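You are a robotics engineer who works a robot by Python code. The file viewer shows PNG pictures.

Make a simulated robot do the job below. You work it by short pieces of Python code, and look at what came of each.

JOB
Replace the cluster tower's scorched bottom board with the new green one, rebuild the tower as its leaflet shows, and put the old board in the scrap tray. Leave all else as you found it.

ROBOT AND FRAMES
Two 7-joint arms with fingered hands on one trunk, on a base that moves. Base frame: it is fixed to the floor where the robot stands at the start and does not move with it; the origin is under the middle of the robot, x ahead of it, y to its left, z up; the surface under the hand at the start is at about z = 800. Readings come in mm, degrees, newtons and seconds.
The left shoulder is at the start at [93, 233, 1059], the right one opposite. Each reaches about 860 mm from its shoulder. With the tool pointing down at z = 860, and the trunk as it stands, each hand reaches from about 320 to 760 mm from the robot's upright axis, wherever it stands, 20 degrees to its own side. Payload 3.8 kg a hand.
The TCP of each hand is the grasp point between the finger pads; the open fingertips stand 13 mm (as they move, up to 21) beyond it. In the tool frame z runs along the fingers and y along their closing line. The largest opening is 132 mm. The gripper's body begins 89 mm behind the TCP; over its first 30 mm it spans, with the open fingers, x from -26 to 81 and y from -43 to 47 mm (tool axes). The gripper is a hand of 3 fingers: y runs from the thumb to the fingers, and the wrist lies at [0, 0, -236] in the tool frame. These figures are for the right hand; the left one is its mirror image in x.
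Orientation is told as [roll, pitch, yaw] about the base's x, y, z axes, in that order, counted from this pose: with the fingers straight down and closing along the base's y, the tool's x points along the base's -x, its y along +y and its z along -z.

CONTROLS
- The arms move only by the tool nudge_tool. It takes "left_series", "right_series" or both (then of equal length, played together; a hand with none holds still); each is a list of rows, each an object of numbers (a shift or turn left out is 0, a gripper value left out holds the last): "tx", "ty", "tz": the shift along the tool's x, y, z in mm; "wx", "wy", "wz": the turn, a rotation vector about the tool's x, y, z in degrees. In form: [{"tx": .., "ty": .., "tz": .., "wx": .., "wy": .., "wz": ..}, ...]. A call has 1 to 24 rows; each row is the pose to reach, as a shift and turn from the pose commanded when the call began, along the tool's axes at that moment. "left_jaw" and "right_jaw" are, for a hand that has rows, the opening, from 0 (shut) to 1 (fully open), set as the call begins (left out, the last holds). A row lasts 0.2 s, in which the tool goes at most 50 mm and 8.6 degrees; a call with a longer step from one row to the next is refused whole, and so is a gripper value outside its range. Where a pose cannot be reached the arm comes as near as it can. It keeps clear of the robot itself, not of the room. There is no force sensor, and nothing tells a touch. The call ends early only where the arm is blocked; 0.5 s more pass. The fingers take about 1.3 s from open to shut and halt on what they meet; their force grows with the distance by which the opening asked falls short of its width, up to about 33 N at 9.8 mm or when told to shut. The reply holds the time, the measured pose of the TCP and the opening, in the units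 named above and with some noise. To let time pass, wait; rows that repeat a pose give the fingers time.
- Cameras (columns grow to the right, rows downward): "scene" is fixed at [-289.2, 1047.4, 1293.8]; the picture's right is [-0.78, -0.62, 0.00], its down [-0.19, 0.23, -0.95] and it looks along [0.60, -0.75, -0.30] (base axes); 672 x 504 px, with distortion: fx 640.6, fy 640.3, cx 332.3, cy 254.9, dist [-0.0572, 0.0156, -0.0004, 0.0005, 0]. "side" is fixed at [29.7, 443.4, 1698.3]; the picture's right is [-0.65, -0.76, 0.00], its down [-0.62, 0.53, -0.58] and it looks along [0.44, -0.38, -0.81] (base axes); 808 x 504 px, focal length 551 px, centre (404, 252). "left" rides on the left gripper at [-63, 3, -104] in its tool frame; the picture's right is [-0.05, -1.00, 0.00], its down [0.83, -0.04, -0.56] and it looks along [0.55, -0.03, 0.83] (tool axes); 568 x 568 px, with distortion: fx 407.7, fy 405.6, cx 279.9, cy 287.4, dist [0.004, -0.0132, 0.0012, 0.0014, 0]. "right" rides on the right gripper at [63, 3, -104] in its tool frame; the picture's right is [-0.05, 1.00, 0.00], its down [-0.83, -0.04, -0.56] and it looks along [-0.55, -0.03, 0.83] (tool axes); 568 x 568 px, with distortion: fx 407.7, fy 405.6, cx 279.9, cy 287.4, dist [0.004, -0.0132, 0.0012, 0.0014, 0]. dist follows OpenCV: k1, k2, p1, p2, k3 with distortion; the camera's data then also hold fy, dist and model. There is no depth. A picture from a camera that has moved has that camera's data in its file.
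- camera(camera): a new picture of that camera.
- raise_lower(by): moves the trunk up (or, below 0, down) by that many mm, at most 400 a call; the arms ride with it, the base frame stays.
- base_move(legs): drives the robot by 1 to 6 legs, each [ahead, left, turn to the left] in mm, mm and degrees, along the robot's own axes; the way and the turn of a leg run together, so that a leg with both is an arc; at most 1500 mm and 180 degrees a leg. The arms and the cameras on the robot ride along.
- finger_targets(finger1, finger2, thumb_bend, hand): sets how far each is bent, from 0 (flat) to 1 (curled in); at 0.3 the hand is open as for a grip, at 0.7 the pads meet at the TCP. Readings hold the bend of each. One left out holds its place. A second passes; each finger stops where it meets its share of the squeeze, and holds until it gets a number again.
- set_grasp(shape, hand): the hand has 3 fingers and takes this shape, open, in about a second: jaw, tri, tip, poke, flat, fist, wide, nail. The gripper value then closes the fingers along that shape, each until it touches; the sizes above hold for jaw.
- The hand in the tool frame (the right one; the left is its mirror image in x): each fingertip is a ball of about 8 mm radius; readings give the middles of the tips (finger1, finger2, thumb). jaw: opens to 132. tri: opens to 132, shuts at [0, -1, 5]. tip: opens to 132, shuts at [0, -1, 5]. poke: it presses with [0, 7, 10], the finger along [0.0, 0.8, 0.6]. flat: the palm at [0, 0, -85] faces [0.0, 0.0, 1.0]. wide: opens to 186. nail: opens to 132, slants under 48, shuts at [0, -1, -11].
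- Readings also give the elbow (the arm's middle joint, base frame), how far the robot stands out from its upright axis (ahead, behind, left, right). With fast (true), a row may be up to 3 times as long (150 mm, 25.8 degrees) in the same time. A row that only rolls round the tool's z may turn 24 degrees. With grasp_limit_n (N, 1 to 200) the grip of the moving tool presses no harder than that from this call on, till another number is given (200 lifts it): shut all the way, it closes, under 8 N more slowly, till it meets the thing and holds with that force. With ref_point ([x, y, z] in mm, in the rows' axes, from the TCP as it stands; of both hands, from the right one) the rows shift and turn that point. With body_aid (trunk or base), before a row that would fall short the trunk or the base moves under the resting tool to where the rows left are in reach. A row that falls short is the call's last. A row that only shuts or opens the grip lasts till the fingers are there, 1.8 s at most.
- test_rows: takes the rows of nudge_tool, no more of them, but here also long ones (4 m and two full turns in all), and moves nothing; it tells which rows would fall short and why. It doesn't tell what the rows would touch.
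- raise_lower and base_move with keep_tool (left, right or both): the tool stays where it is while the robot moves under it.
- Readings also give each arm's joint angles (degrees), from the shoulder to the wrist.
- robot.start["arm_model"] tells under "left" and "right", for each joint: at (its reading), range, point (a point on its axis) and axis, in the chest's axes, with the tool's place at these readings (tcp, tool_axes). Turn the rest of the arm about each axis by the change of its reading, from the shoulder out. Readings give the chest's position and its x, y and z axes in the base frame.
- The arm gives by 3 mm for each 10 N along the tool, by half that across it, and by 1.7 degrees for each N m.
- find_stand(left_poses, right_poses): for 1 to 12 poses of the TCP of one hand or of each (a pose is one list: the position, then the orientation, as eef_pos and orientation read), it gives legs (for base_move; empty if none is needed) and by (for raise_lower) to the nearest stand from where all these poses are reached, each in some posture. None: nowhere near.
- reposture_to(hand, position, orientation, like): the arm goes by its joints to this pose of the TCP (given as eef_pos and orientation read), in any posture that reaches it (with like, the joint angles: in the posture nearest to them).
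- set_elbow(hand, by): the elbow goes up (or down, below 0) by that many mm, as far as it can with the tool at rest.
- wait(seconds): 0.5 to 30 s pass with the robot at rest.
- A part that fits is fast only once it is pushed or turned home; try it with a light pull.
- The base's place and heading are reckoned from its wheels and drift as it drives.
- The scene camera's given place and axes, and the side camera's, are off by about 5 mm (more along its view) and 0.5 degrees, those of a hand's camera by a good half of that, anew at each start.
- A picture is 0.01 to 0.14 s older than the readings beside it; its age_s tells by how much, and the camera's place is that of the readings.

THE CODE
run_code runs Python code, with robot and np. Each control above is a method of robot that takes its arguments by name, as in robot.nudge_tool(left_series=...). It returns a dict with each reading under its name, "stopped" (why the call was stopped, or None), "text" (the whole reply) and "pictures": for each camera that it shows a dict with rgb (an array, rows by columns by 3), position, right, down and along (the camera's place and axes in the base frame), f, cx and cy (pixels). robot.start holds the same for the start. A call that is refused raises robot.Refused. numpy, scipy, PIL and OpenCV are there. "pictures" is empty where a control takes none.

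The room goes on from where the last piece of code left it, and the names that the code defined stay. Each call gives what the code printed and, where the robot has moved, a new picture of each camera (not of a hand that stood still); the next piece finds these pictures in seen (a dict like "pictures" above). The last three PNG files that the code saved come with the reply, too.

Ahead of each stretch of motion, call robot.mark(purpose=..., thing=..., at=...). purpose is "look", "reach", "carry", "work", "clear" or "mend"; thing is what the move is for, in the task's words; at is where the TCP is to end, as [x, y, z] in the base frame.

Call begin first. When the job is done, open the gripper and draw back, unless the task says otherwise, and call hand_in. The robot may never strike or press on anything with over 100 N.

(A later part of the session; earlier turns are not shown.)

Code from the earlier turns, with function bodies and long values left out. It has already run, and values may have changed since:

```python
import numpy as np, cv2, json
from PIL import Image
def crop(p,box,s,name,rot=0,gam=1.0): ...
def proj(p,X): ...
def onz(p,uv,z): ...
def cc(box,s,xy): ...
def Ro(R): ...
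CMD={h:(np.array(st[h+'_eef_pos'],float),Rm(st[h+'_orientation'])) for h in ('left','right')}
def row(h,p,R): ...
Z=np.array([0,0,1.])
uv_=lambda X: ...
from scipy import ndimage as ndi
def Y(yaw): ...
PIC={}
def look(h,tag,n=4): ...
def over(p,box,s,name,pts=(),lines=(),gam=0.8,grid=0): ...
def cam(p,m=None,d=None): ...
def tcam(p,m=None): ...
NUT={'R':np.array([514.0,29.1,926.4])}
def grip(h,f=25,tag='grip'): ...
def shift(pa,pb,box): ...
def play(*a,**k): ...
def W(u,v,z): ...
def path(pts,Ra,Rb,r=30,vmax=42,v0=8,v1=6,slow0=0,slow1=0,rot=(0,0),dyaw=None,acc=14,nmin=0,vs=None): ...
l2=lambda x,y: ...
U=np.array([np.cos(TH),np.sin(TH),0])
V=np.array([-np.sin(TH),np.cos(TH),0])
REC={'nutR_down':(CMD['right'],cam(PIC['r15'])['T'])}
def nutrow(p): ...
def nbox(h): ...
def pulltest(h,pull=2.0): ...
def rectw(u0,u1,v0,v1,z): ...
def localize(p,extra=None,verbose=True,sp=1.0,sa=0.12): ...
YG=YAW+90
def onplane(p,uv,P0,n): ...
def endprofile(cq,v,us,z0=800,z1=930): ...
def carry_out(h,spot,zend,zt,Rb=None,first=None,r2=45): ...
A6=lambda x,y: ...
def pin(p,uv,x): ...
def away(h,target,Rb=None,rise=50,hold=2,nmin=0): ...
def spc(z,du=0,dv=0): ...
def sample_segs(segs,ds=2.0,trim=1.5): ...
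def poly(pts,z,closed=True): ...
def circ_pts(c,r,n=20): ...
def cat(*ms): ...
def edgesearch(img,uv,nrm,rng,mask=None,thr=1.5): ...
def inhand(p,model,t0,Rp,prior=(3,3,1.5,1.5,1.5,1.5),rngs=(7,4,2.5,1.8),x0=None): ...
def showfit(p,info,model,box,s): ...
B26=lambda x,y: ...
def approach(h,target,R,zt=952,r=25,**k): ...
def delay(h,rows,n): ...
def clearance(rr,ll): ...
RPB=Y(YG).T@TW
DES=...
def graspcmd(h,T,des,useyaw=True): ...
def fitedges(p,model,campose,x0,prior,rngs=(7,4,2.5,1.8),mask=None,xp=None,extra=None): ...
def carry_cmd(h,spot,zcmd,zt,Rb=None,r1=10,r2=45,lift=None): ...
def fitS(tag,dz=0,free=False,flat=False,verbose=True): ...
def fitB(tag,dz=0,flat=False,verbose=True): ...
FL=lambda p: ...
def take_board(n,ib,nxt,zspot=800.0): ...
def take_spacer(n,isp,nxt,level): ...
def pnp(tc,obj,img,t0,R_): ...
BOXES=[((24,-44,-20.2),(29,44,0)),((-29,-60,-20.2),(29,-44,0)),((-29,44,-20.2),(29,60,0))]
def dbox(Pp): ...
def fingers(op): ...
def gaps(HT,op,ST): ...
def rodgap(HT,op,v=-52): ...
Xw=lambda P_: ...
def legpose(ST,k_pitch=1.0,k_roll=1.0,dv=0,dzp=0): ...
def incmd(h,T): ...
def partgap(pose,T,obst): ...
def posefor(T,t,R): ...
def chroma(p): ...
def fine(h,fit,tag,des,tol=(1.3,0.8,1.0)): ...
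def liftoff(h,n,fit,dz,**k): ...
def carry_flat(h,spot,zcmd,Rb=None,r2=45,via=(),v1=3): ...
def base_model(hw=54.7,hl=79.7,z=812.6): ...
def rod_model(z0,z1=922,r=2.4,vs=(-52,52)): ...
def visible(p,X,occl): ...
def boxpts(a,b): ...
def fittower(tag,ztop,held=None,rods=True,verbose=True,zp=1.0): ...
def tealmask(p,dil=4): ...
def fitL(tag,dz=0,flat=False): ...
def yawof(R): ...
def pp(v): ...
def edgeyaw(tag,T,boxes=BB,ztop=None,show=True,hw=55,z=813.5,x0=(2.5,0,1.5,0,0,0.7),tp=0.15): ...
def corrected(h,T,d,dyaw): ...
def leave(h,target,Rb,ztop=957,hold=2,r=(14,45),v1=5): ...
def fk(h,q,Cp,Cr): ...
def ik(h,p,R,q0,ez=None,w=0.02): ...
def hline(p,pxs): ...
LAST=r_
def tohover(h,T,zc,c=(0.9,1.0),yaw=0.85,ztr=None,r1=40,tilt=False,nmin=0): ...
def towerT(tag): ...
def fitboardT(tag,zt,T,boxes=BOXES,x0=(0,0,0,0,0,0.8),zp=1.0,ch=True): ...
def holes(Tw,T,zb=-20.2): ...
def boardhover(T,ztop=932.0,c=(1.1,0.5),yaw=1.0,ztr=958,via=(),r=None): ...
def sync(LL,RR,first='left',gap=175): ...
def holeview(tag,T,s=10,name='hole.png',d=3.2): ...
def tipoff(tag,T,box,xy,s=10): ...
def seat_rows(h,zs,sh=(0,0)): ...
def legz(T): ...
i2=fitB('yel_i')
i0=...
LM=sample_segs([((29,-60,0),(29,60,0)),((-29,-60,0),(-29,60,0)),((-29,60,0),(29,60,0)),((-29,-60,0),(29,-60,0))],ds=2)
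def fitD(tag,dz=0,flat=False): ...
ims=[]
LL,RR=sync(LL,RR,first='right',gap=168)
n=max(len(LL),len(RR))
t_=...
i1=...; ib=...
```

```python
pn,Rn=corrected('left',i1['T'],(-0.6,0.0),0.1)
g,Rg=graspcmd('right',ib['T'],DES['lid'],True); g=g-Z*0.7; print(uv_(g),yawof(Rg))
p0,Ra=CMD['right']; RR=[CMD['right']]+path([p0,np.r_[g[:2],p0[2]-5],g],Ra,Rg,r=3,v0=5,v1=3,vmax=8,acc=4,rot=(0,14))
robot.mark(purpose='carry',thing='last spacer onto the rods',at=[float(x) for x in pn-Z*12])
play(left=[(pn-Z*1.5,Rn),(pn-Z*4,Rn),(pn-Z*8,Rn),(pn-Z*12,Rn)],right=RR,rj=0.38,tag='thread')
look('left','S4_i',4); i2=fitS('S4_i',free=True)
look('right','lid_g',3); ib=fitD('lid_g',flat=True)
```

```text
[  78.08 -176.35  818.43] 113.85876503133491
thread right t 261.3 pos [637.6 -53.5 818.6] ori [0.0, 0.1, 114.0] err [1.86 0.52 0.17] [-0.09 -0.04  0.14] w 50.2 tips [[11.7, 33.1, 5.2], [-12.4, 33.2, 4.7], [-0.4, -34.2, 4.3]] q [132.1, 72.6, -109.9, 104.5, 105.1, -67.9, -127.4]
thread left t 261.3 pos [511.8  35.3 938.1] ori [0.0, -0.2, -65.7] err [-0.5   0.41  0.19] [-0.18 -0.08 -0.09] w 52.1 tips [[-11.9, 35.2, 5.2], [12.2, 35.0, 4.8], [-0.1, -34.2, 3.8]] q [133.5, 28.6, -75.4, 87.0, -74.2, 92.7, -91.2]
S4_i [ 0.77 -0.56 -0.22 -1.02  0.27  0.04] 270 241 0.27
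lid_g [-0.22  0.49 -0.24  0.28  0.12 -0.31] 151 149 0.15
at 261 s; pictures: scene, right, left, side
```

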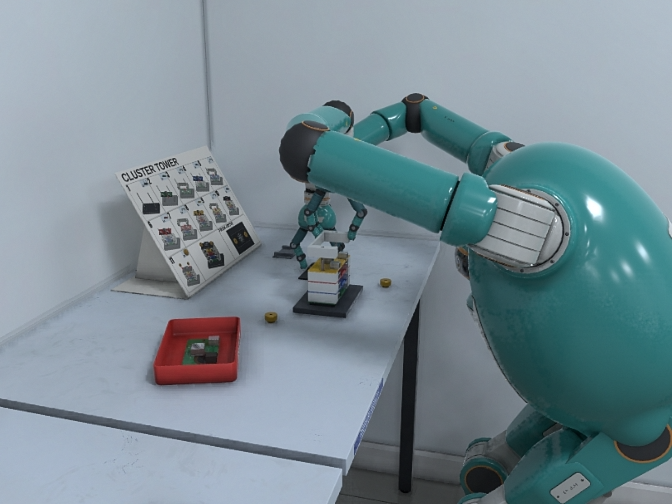

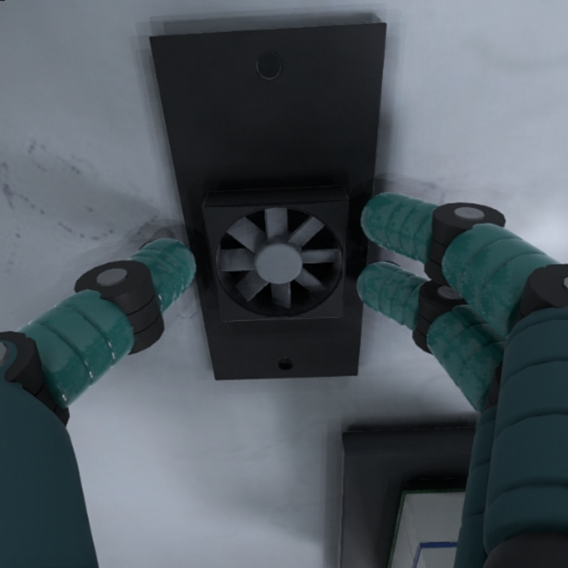

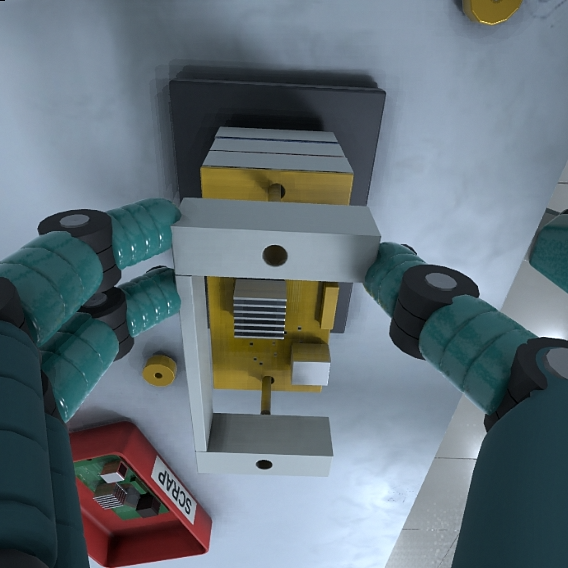

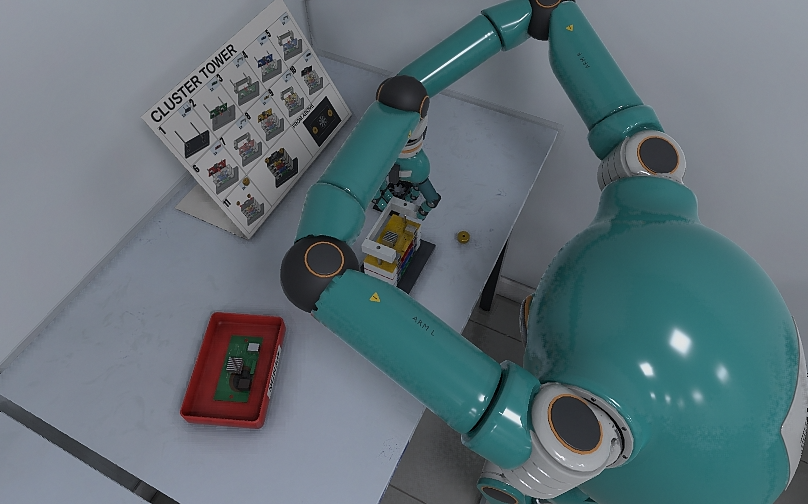

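```python
REC['S4']['thread']=CMD['left']
LL=seat_rows('left',908.2+legz(i2['T'])-0.1,(0.0,0.0)); print(LL[-1][0])
robot.mark(purpose='carry',thing='last spacer down onto the yellow board',at=[float(x) for x in LL[-1][0]])
play(left=LL,tag='seat')
look('left','S4_s',4); i3=fitS('S4_s')
look('right','lid_g',3); ib=fitD('lid_g',flat=True)
if (np.abs(ib['x'][:3])<(1.3,1.5,1.0)).all():
    robot.mark(purpose='reach',thing='fan lid',at=[float(x) for x in CMD['right'][0]])
    grip('right',15); look('right','lid_c',3); ib=fitD('lid_c')
print(NUT,[k for k in PIC if 'n' in k.lower()[:1] or 'nut' in k.lower()])
```

```text
[512.3   34.89 907.49]
seat left t 262.6 pos [512.2  35.1 907.6] ori [0.1, -0.2, -65.8] err [-0.1   0.21  0.11] [-0.14 -0.17 -0.19] w 52.1 tips [[-11.9, 35.2, 5.2], [12.2, 35.0, 4.8], [-0.1, -34.2, 3.8]] q [130.9, 28.2, -76.9, 88.7, -76.8, 90.2, -90.4]
S4_s [ 0.82 -0.29  0.31  0.48  0.37  0.12] 228 211 0.33
lid_g [-0.17  0.57 -0.42  0.3   0.1  -0.31] 151 148 0.14
grip right t 263.7 pos [637.7 -53.6 818.8] ori [0.0, 0.1, 114.0] err [1.96 0.42 0.37] [-0.09 -0.04  0.14] w 36.9 tips [[11.9, 25.9, 5.2], [-11.7, 25.8, 5.4], [0.3, -27.8, 3.9]] q [132.1, 72.6, -109.9, 104.5, 105.1, -68.0, -127.5]
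lid_c [ 0.81  0.47 -0.41  0.28 -0.05 -0.02] 139 139 0.15
{'R': array([514.27,  28.48, 927.2 ]), 'L': array([472.49, 123.72, 927.2 ])} ['new_hov', 'new_pre', 'new_grip', 'new_up', 'new_h', 'new_i', 'new_s']
at 264 s; pictures: scene, right, left, side
```

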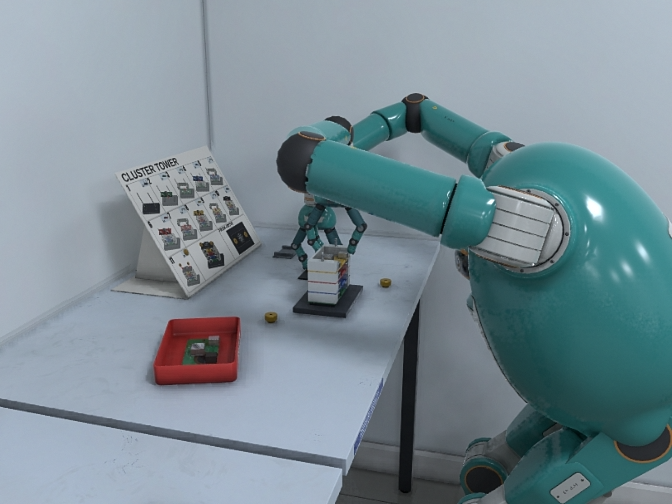

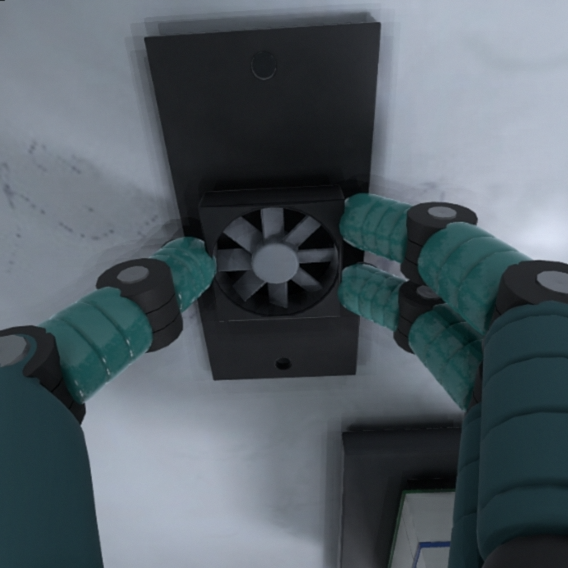

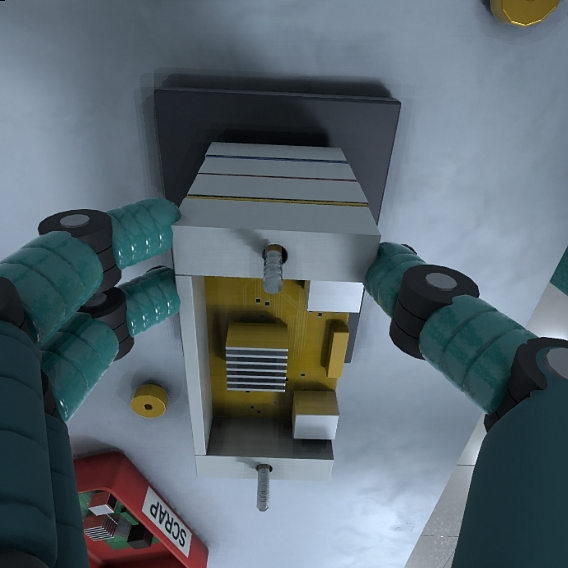

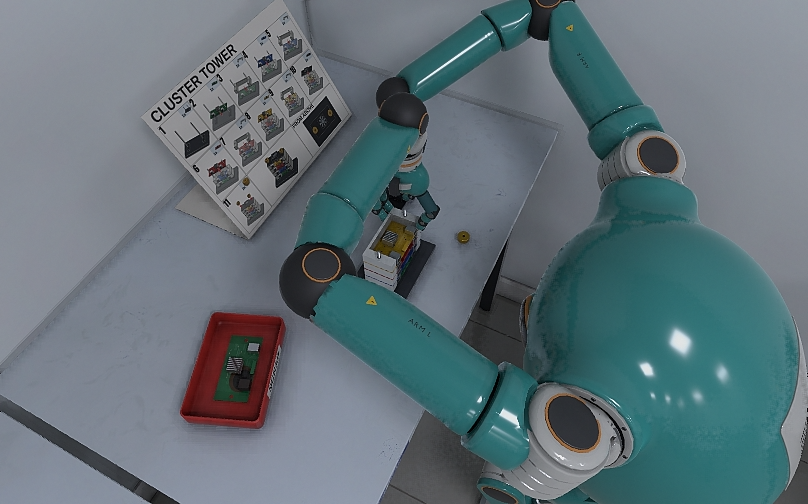

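```python
REC['S4']['seat']=CMD['left']
q=cam(PIC['S4_s']); crop(PIC['S4_s'],(120,372,180,432),8,'nut.png')
def nutblob(p,c,r=30):
    a=p['rgb'].astype(float); x0,y0=int(c[0]-r),int(c[1]-r); sub=a[y0:y0+2*r,x0:x0+2*r]
    m=(sub[...,0]>1.5*sub[...,2])&(sub[...,0]>40); lab,n=ndi.label(m); k=np.argmax(ndi.sum(m,lab,range(1,n+1)))+1; m=ndi.binary_fill_holes(lab==k)
    return np.array(ndi.center_of_mass(m))[::-1]+[x0,y0]
NL=onz(q,nutblob(PIC['S4_s'],(149,401)),808); print('left nut',uv_(NL))
p0=CMD['right'][0]
RR=boardhover(ib['T'],ztop=933.3,c=(0.0,0.5),via=[np.r_[p0[:2],958]],ztr=958,r=[48,7])
Rn_=Y(50); tg=np.r_[NL[:2],842]-Rn_@np.array([0,1.6,0])
pl,Rl=CMD['left']
LL=[(pl,Rl),(pl+Z*0.7,Rl)]+path([pl+Z*0.7,np.r_[pl[:2],957],W(60,110,952),tg],Rl,Rn_,r=[12,50],v0=8,v1=5,rot=(45,0),dyaw=50-yawof(Rl))
def campos(h,a): return a[0]+a[1]@np.array([63 if h=='right' else -63,3,-104])
def gaps(LL,RR):
    n=max(len(LL),len(RR)); L_=(LL+[LL[-1]]*n)[:n]; R_=(RR+[RR[-1]]*n)[:n]; out=[]
    def sph(h,a): return [(campos(h,a),22)]+[(a[0]+a[1]@np.array(x),r) for x,r in (((0,0,-125),52),((0,0,-180),40),((0,0,-236),45),((0,45,-60),22),((0,-45,-60),16),((0,0,0),30))]
    for a,b in zip(L_,R_): out.append(min(np.linalg.norm(x-y)-r1-r2 for x,r1 in sph('left',a) for y,r2 in sph('right',b)))
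    return np.round(out)
RR=delay('right',RR,4)
print(len(LL),len(RR),clearance(LL,RR),gaps(LL,RR))
print(np.hstack([np.array([np.r_[uv_(a[0]),yawof(a[1])] for a in (X+[X[-1]]*30)[:max(len(LL),len(RR))]]).round(0) for X in (LL,RR)]))
n=max(len(LL),len(RR)); t_=robot.test_rows(left_series=[row('left',*a) for a in (LL+[LL[-1]]*n)[:n]],right_series=[row('right',*a) for a in (RR+[RR[-1]]*n)[:n]])['text']; print(t_)
```

```text
left nut [ 82.23 132.62 808.  ]
19 17 [152. 152. 152. 152. 163. 177. 191. 205. 214. 200. 181. 164. 150. 142. 139. 143. 148. 153. 156.] [39. 39. 37. 33. 37. 48. 67. 77. 90. 89. 78. 61. 47. 42. 44. 51. 55. 57. 59.]
[[   1.  -45.  907.  -66.   78. -176.  818.  114.]
 [   1.  -45.  908.  -66.   78. -176.  818.  114.]
 [   1.  -45.  922.  -66.   78. -176.  818.  114.]
 [   1.  -45.  949.  -66.   78. -176.  818.  114.]
 [   7.  -29.  956.  -58.   78. -176.  824.  114.]
 [  13.  -12.  956.  -51.   78. -176.  839.  114.]
 [  20.    5.  955.  -43.   78. -176.  865.  114.]
 [  27.   22.  955.  -35.   78. -176.  901.  114.]
 [  33.   39.  954.  -27.   76. -171.  938.  114.]
 [  40.   57.  954.  -19.   63. -142.  957.  114.]
 [  46.   74.  952.  -11.   47. -108.  958.  114.]
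 [  53.   90.  947.   -3.   32.  -73.  958.  114.]
 [  60.  104.  937.    5.   17.  -40.  958.  115.]
 [  65.  113.  923.   13.    6.  -15.  958.  115.]
 [  70.  119.  906.   21.   -1.   -1.  956.  115.]
 [  73.  122.  888.   29.   -1.    0.  951.  115.]
 [  77.  126.  870.   37.   -1.    0.  948.  115.]
 [  81.  129.  853.   45.   -1.    0.  948.  115.]
 [  83.  131.  842.   50.   -1.    0.  948.  115.]]
every row is in reach
left fingertips at the last pose, as now bent (base frame): [[497.0, 261.0, 838.0], [481.0, 242.0, 838.0], [542.0, 207.0, 839.0]]
right fingertips at the last pose, as now bent (base frame): [[474.0, 54.0, 942.0], [464.0, 75.0, 942.0], [517.0, 87.0, 943.0]]
at 264 s; pictures: scene, side, nut.png
```

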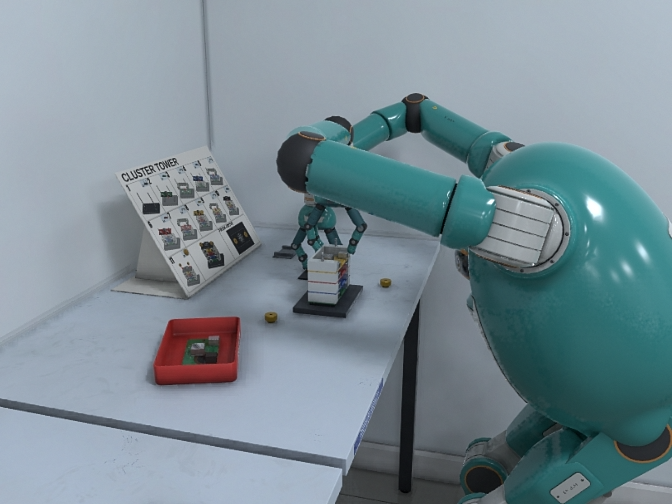

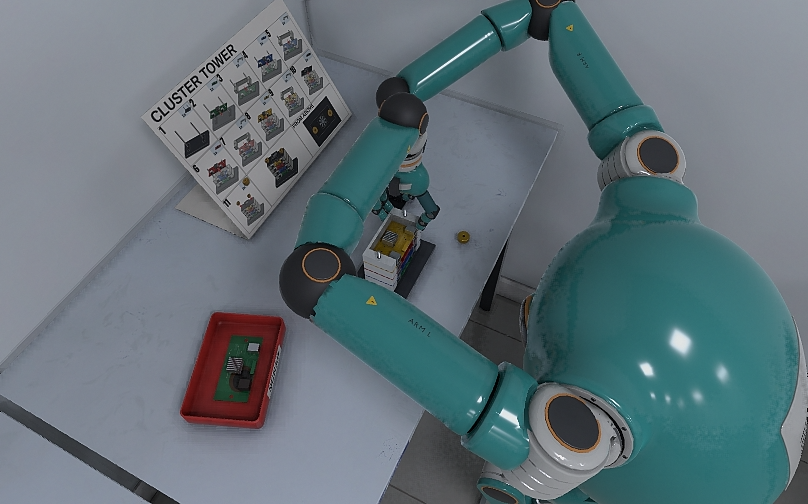

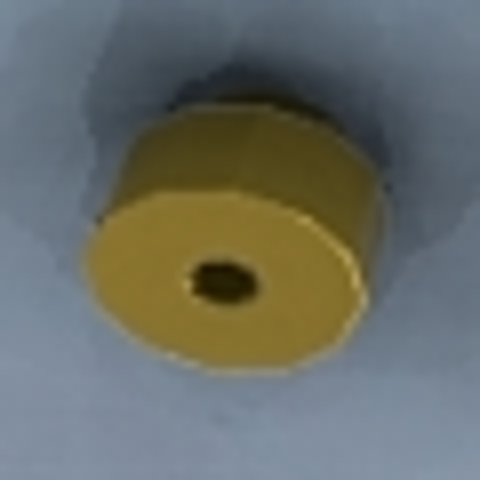

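```python
NL=onz(q,cc((120,372),8,(225,283)),816); print('left nut',uv_(NL))
tg=np.r_[NL[:2],842]-Rn_@np.array([0,1.6,0])
LL=[(pl,Rl),(pl+Z*0.7,Rl)]+path([pl+Z*0.7,np.r_[pl[:2],957],W(76,120,952),tg],Rl,Rn_,r=[12,50],v0=8,v1=5,rot=(45,0),dyaw=50-yawof(Rl))
print(gaps(LL,RR))
robot.mark(purpose='carry',thing='fan lid to the rods',at=[float(x) for x in RR[-1][0]])
play(left=LL,right=RR,lj=0.53,tag='carry')
look('right','lid_h',4); i1=fitD('lid_h')
look('left','nL_pre',3)
box=holeview('lid_h',i1['T'])
print('lid yaw',yawof(PIC['lid_h']['tcp'][1])-YG+i1['x'][5])
```

```text
left nut [ 80.86 129.26 816.  ]
[39. 39. 37. 33. 36. 47. 67. 77. 90. 91. 78. 64. 53. 49. 50. 56. 57. 55. 55.]
carry right t 268.8 pos [493.1  74.8 945.6] ori [-0.1, -0.1, 114.4] err [ 0.83 -0.83 -2.01] [ 0.13 -0.05 -0.31] w 35.8 tips [[11.9, 25.0, 4.5], [-12.3, 25.2, 5.3], [0.0, -25.9, 3.8]] q [148.7, 55.2, -100.4, 109.2, 119.3, -76.1, -103.8]
carry left t 268.8 pos [515.  226.2 841.4] ori [0.0, 0.0, 50.1] err [-1.72  0.27 -0.6 ] [-0.   0.   0.1] w 69.4 tips [[-11.7, 43.4, 4.6], [11.4, 42.6, 5.1], [-0.2, -44.4, 4.3]] q [124.8, 52.5, -90.3, 96.9, -78.4, 78.9, 6.0]
lid_h [ 0.44  0.34  0.06 -0.61 -0.47 -0.12] 134 129 0.14
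lid yaw 0.594453344894748
at 269 s; pictures: scene, right, left, side, hole.png
```

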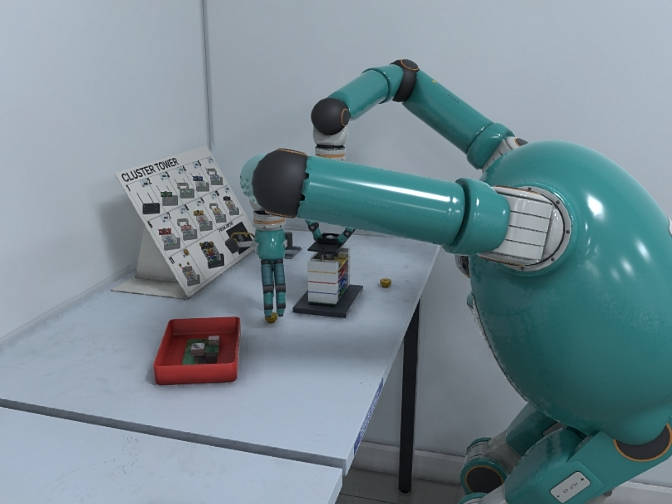

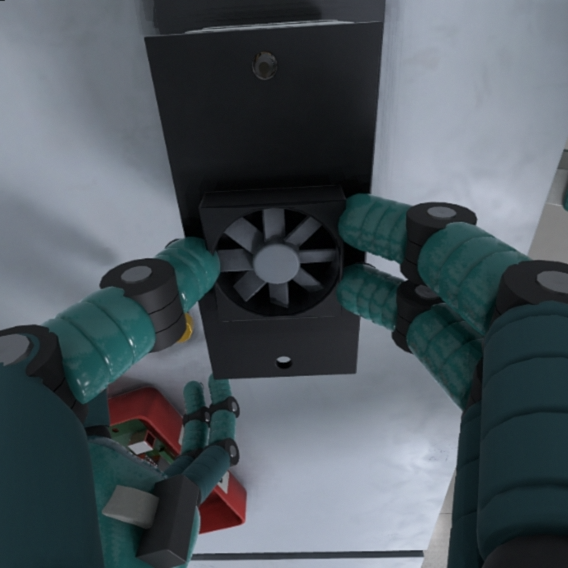

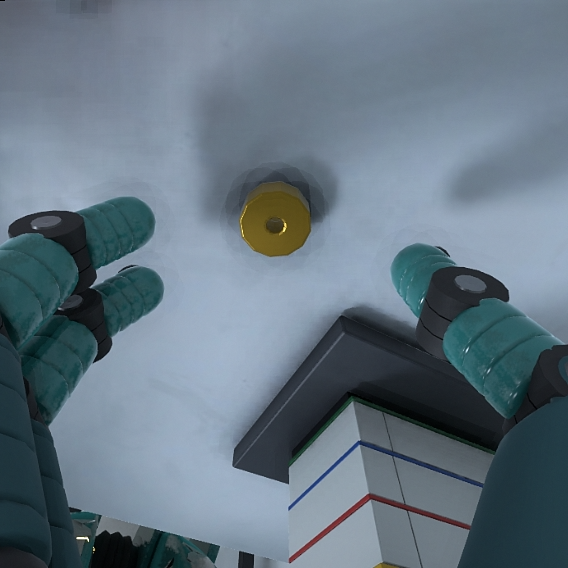

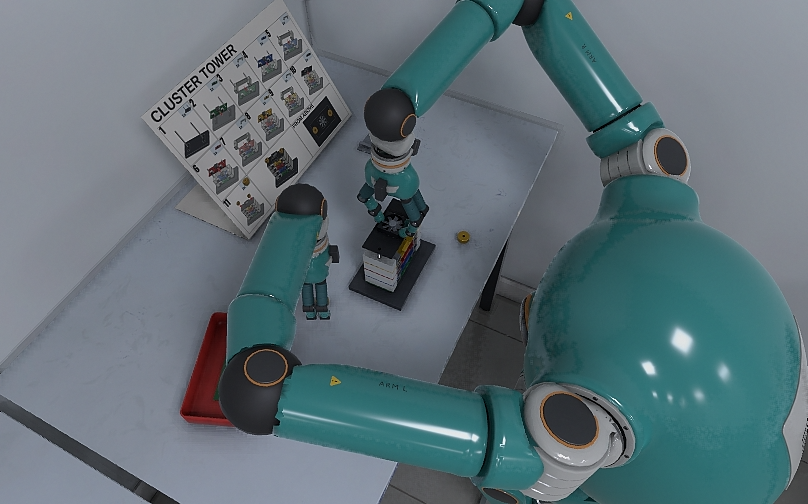

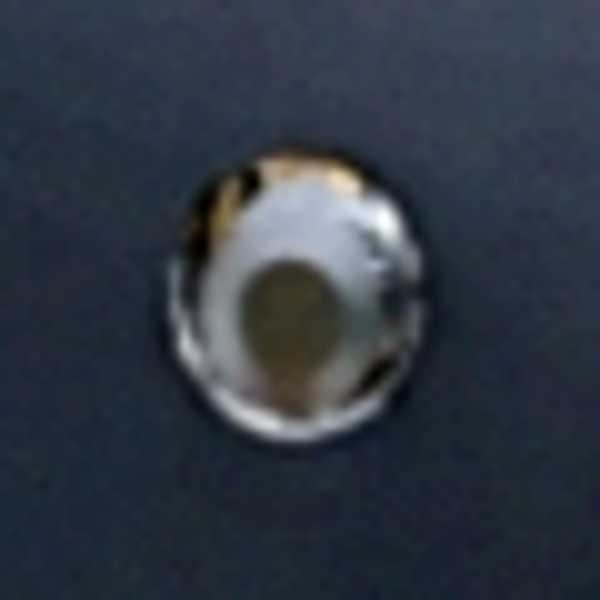

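```python
o=tipoff('lid_h',i1['T'],box,(293,317))
dy=0.25; d=np.array([o[0]-52*np.radians(dy),o[1]]); print(d)
pn,Rn=corrected('right',i1['T'],d*0.7,dy)
def circ(r,z=0,n=36,a0=0,a1=360):
    a=np.radians(np.linspace(a0,a1,n,endpoint=False)); return np.c_[r*np.cos(a),r*np.sin(a),np.full(n,float(z))],np.c_[-np.sin(a),np.cos(a),np.zeros(n)]
NM=cat(circ(12.25,n=60),circ(3.0,n=20))
def fitN(tag,z0,zp=1.0,xy=(0,1.6),tp=0.2,show=None):
    """nut top centre in the tool frame"""
    x,i_=inhand(PIC[tag],NM,np.array([xy[0],xy[1],z0]),np.eye(3),prior=(3,3,zp,tp,tp,0.01),rngs=(6,4,2.5,1.8)); i_['x']=x
    print(tag,'nut top in tool',i_['T'][0],'tilt',x[3:5],i_['n'],i_['inl'],i_['med'],'sd',i_['sd'][:3])
    if show:
        c=np.round(i_['proj'](np.zeros((1,3)))[0]).astype(int); Image.fromarray(showfit(PIC[tag],i_,NM,(c[0]-60,c[1]-60,c[0]+60,c[1]+60),5)).save(show)
    return i_
fn=fitN('nL_pre',841.4-816,show='nut.png')
pl,Rl=CMD['left']; g=pl+Rl@(fn['T'][0]-np.array([0,1.6,1.2])); print(uv_(g))
```

```text
tip from hole [ 0.51  1.07 -7.37] at plane [ 0.58  1.01 -1.  ]
[0.35 1.01]
nL_pre nut top in tool [-0.46 -0.24 30.87] tilt [-0.05  4.85] 76 61 0.35 sd [0.29 0.06 0.65]
[ 82.8  126.38 812.33]
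at 269 s; pictures: nut.png
```

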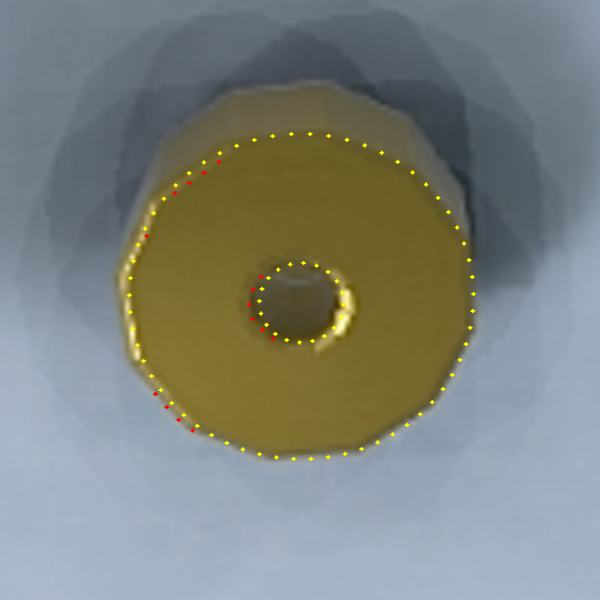

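```python
def fitN(tag,z0,xy=(0,1.6),show=None,rad=None,verbose=True):
    """nut top centre in the tool frame, at a given depth; radius free"""
    p=PIC[tag]; tc=tcam(p); M=circ(1.0,n=72)
    cp=lambda x:(lambda P_:proj(tc,np.array([xy[0]+x[0],xy[1]+x[1],z0])+P_*(12.2+x[2])))
    x,i_=fitedges(p,M,cp,np.zeros(3),np.array([5,5,1.0 if rad is None else 0.02]),(8,5,3,2)); i_['c']=np.array([xy[0]+x[0],xy[1]+x[1],z0]); i_['r']=12.2+x[2]; i_['proj']=cp(x)
    if verbose: print(tag,'nut top in tool',i_['c'],'r',round(i_['r'],2),i_['n'],i_['inl'],i_['med'])
    if show:
        c=np.round(i_['proj'](np.zeros((1,3)))[0]).astype(int); Image.fromarray(showfit(p,i_,M,(c[0]-60,c[1]-60,c[0]+60,c[1]+60),5)).save(show)
    return i_
fn=fitN('nL_pre',841.4-816)
print('by hole',onplane(tcam(PIC['nL_pre']),cc((215,165),5,(298,303)),np.array([0,0,25.4]),Z))
pl,Rl=CMD['left']; g=pl+Rl@(fn['c']-np.array([0,1.6,1.2])); g[2]=816.6; print(uv_(g))
assert np.linalg.norm((g-pl)[:2])<5
LL=[CMD['left']]+path([pl,g],Rl,Rl,v0=5,v1=3,vmax=9,acc=4)
robot.mark(purpose='carry',thing='fan lid onto the rods',at=[float(x) for x in pn-Z*11])
play(right=[(pn-Z*0.8,Rn),(pn-Z*3,Rn),(pn-Z*7,Rn),(pn-Z*11,Rn)],left=LL,lj=0.28,tag='thread')
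look('right','lid_i',4); i2=fitD('lid_i')
look('left','nL_g',3); fn=fitN('nL_g',PIC['nL_g']['tcp'][0][2]-816,show='nut.png')
Image.fromarray(np.hstack([over(PIC['lid_i'],(226,25,306,105),6,None),over(PIC['lid_i'],(245,322,325,402),6,None)])).save('hole.png')
```

```text
nL_pre nut top in tool [-3.02  0.16 25.4 ] r 12.18 72 62 0.29
by hole [-2.95  0.4  25.4 ]
[ 84.91 127.87 816.6 ]
thread right t 270.3 pos [491.9  75.9 936.6] ori [-0.1, 0.0, 115.0] err [-0.3  -0.47 -0.01] [ 0.04 -0.09  0.04] w 35.8 tips [[11.9, 25.0, 4.5], [-12.3, 25.2, 5.3], [0.0, -25.9, 3.8]] q [147.6, 54.7, -100.5, 109.8, 118.1, -75.0, -103.4]
thread left t 270.3 pos [520.1 227.1 816.9] ori [0.0, 0.0, 49.9] err [ 0.34 -0.21  0.3 ] [ 0.  -0.  -0.1] w 36.4 tips [[-12.7, 25.5, 4.6], [11.9, 25.1, 4.5], [-0.2, -25.3, 3.3]] q [122.5, 51.4, -91.1, 96.1, -80.4, 77.0, 5.7]
lid_i [-0.03 -0.66  1.79 -1.1  -0.6  -0.46] 113 111 0.1
nL_g nut top in tool [0.14 1.72 0.9 ] r 12.25 72 67 0.36
at 270 s; pictures: scene, right, left, side, nut.png, hole.png
```

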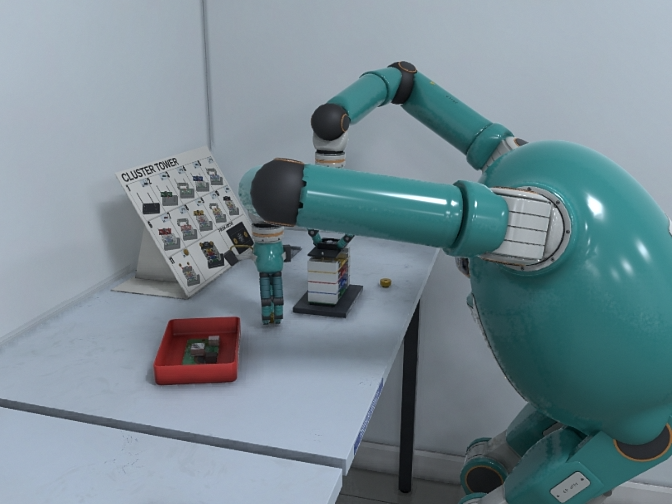

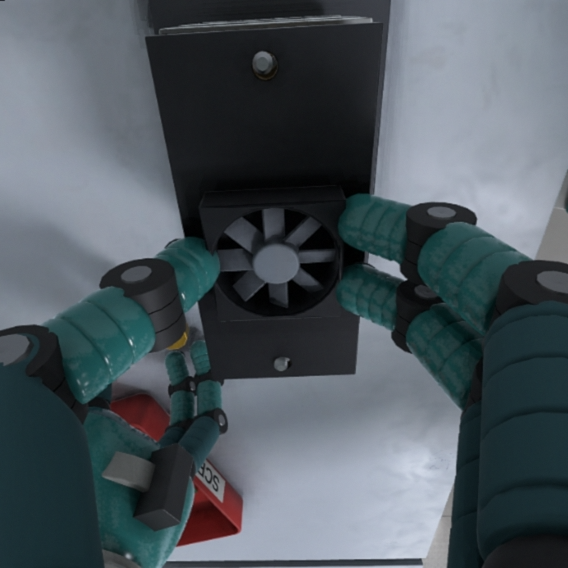

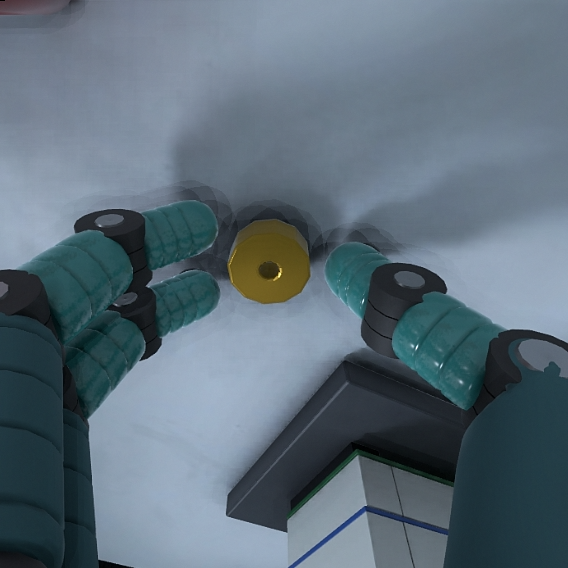

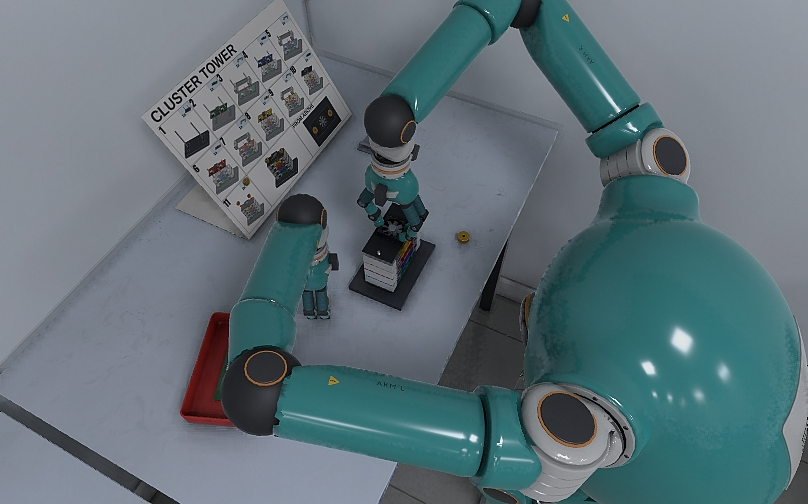

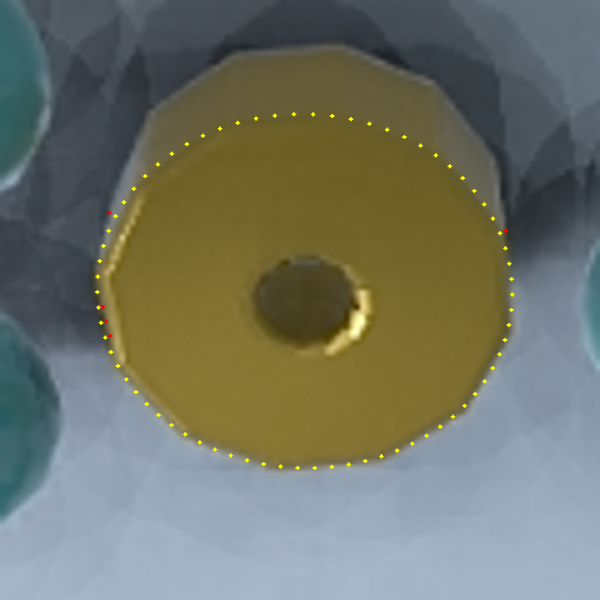

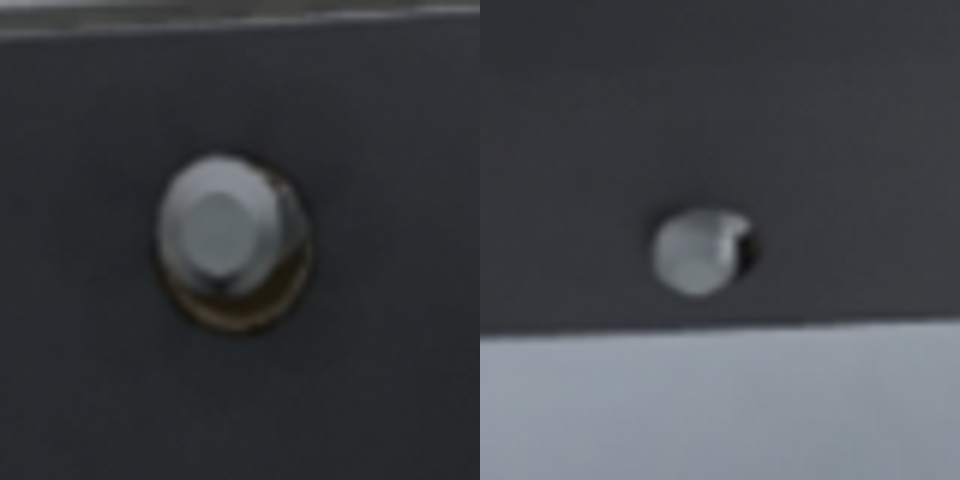

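```python
REC['lid']['thread']=CMD['right']
p0,Ra=CMD['right']; pe=np.r_[(p0+U*0.7-V*0.6)[:2],925.3]
RR=path([p0,np.r_[pe[:2],p0[2]-3],pe],Ra,Ra,r=1,v0=3,v1=2,vmax=5,acc=3)
robot.mark(purpose='carry',thing='fan lid down onto the last spacer',at=[float(x) for x in pe])
play(right=RR,left=[CMD['left']],lj=0.10,tag='seat')
look('right','lid_s',4); i3=fitD('lid_s')
look('left','nL_c',3); fn=fitN('nL_c',PIC['nL_c']['tcp'][0][2]-816,show='nut.png')
Image.fromarray(np.hstack([over(PIC['lid_s'],(226,25,306,105),6,None),over(PIC['lid_s'],(245,322,325,402),6,None)])).save('hole.png')
```

```text
seat right t 271.4 pos [493.6  75.4 925.1] ori [-0.1, 0.0, 115.0] err [ 0.52 -0.7  -0.2 ] [ 0.04 -0.09  0.04] w 35.8 tips [[11.9, 25.0, 4.5], [-12.3, 25.2, 5.3], [0.0, -25.9, 3.8]] q [146.5, 54.5, -100.8, 110.3, 116.9, -74.1, -103.0]
seat left t 271.4 pos [520.  227.2 817.1] ori [0.0, 0.0, 49.9] err [ 0.24 -0.11  0.5 ] [ 0.  -0.  -0.1] w 20.1 tips [[-12.4, 16.1, 4.4], [12.0, 17.3, 4.5], [0.0, -14.3, 1.5]] q [122.5, 51.4, -91.1, 96.1, -80.4, 77.0, 5.7]
lid_s [ 0.58  0.4  -0.14  0.25  0.06 -0.1 ] 136 128 0.21
nL_c nut top in tool [0.37 2.95 1.1 ] r 12.19 36 33 0.4
at 271 s; pictures: scene, right, left, side, nut.png, hole.png
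```

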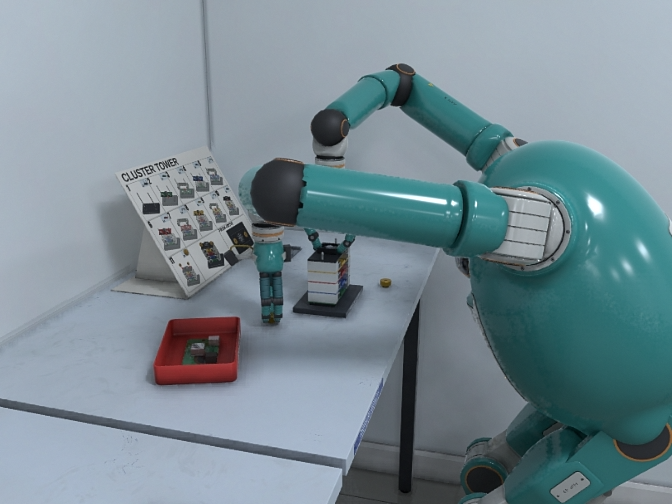

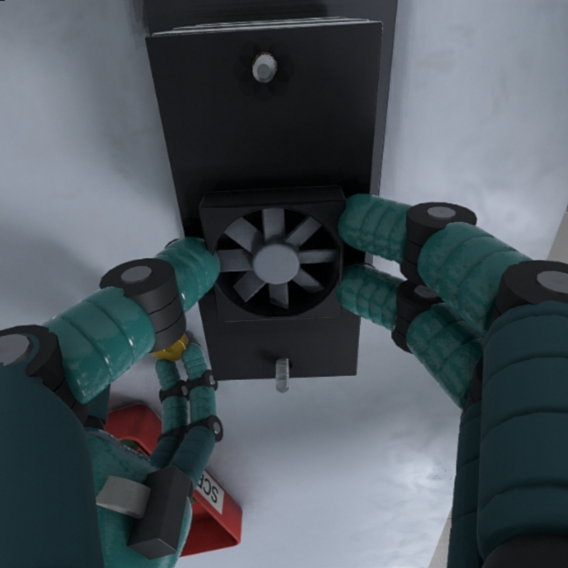

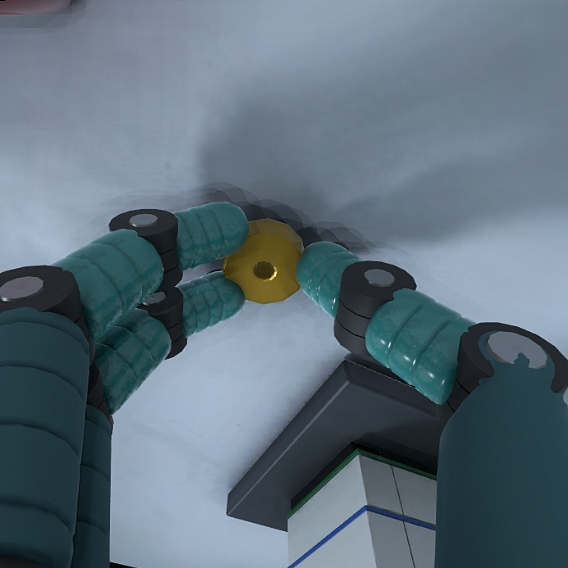

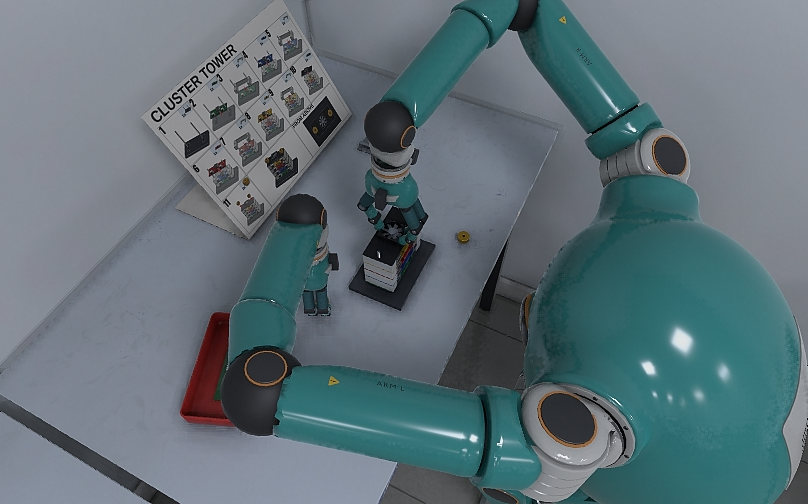

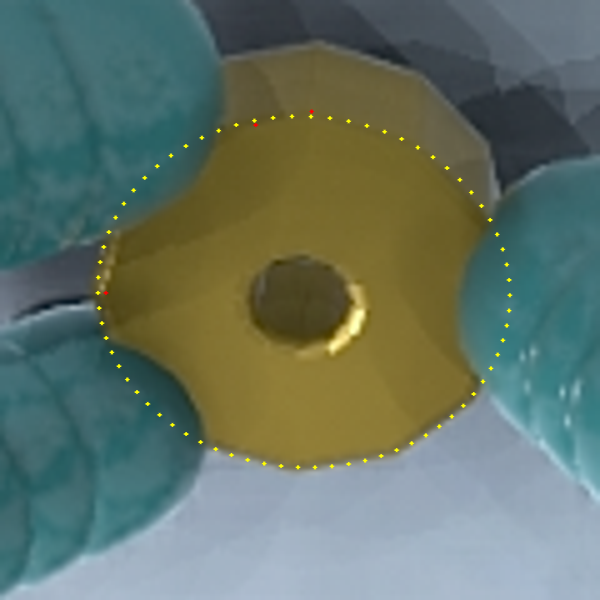

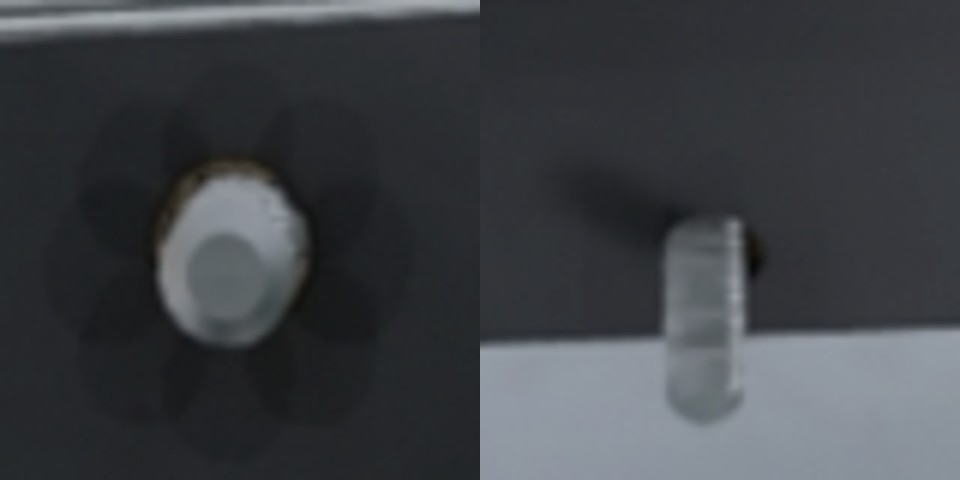

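```python
print([ (k,PIC[k]['hand']) for k in PIC][:30])
for k in ('ta','tb'):
    print(k,PIC[k]['hand'],PIC[k]['tips'].tolist(),PIC[k]['tcp'][0]); fitN(k,1.2)
for k in PIC:
    t_=PIC[k].get('tips')
    if t_ is not None and 10<t_[0][1]<20 and k[:3] not in ('new','old','blu','red','yel'): print(k,t_.tolist(),PIC[k]['tcp'][0])
Image.fromarray(np.hstack([over(PIC[k],(180,180,380,340),3,None) for k in ('ta','tb','nL_c')])).save('nut.png')
r_=robot.camera(camera='left'); print(r_['text'][:600])
```

```text
[('r0', 'right'), ('r1', 'right'), ('r2', 'right'), ('r3', 'right'), ('r4', 'right'), ('r5', 'right'), ('r6', 'right'), ('r7', 'right'), ('r8', 'right'), ('r9', 'right'), ('r10', 'right'), ('r11', 'right'), ('r12', 'right'), ('r13', 'right'), ('ta', 'left'), ('tb', 'left'), ('l0', 'left'), ('l1', 'left'), ('r14', 'right'), ('l2', 'left'), ('r15', 'right'), ('l3', 'left'), ('r16', 'right'), ('l4', 'left'), ('l5', 'left'), ('l6', 'left'), ('l7', 'left'), ('l8', 'left'), ('l9', 'left'), ('l10', 'left')]
ta left [[-12.0, 14.9, 3.9], [12.5, 17.6, 4.8], [0.1, -16.6, 4.4]] [473.4 124.3 932.1]
ta nut top in tool [0.99 1.92 1.2 ] r 12.25 36 34 0.28
tb left [[-12.0, 14.9, 3.9], [12.5, 17.6, 4.8], [0.1, -16.6, 4.4]] [473.6 125.3 934.3]
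tb nut top in tool [0.88 1.73 1.2 ] r 12.07 36 28 0.39
r4 [[11.9, 14.4, 4.5], [-11.9, 16.0, 4.6], [0.2, -15.7, 4.4]] [512.9  29.6 928.7]
r5 [[11.9, 14.4, 4.5], [-11.4, 15.1, 4.7], [0.5, -15.9, 3.5]] [512.1  28.8 928.2]
r6 [[11.9, 14.4, 4.5], [-11.4, 15.1, 4.7], [0.5, -15.9, 3.5]] [513.7  27.2 928.9]
r7 [[11.9, 14.4, 4.5], [-11.4, 15.1, 4.7], [0.6, -14.3, 3.4]] [513.8  30.4 929.6]
r9 [[11.5, 14.9, 4.8], [-11.8, 16.8, 5.1], [-0.2, -16.5, 4.4]] [512.2  31.2 929.4]
r10 [[11.9, 13.6, 4.3], [-11.8, 16.8, 5.1], [0.2, -15.3, 2.6]] [516.2  31.4 929.9]
r12 [[11.6, 16.9, 3.8], [-11.1, 16.1, 4.1], [-0.2, -16.3, 3.4]] [513.3  31.3 927.9]
r13 [[12.7, 15.7, 5.4], [-12.7, 14.9, 5.0], [-0.2, -16.3, 3.4]] [514.2  31.4 931. ]
ta [[-12.0, 14.9, 3.9], [12.5, 17.6, 4.8], [0.1, -16.6, 4.4]] [473.4 124.3 932.1]
tb [[-12.0, 14.9, 3.9], [12.5, 17.6, 4.8], [0.1, -16.6, 4.4]] [473.6 125.3 934.3]
r14 [[12.0, 14.7, 5.2], [-11.5, 16.5, 4.9], [-0.2, -16.1, 4.5]] [456.2 -75.3 824.4]
r15 [[11.6, 14.2, 4.9], [-12.1, 14.7, 5.0], [0.5, -15.1, 3.2]] [457.3 -73.8 815.7]
l4 [[-11.4, 15.0, 4.3], [11.7, 15.0, 5.4], [-0.4, -16.0, 4.1]] [470.3 125.5 928.9]
l5 [[-12.2, 14.4, 4.3], [11.7, 15.0, 5.4], [0.6, -15.6, 2.6]] [471.  125.5 928.8]
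l7 [[-11.4, 13.6, 5.4], [12.2, 16.0, 5.3], [0.4, -17.7, 4.2]] [471.5 124.3 930.8]
l8 [[-11.8, 13.6, 4.1], [12.5, 14.4, 4.4], [-0.5, -16.8, 3.2]] [469.9 124.4 930.5]
l9 [[-11.7, 14.5, 4.9], [12.1, 15.8, 5.4], [0.4, -16.6, 2.5]] [471.  125.7 930.6]
l10 [[-12.5, 13.3, 4.9], [12.5, 17.6, 4.8], [0.1, -16.6, 4.4]] [518.6 229.3 817.8]
mis3 [[12.9, 18.0, 5.3], [-12.1, 19.0, 6.0], [0.7, -19.0, 3.2]] [510.7  71.8 897.7]
mis4 [[12.9, 18.0, 5.3], [-12.1, 19.0, 6.0], [0.7, -19.0, 3.2]] [498.9  63.8 944.4]
nL_c [[-12.4, 16.1, 4.4], [12.0, 17.3, 4.5], [0.0, -14.3, 1.5]] [520.  227.2 817.1]
taken
at 271 s; pictures: nut.png
```

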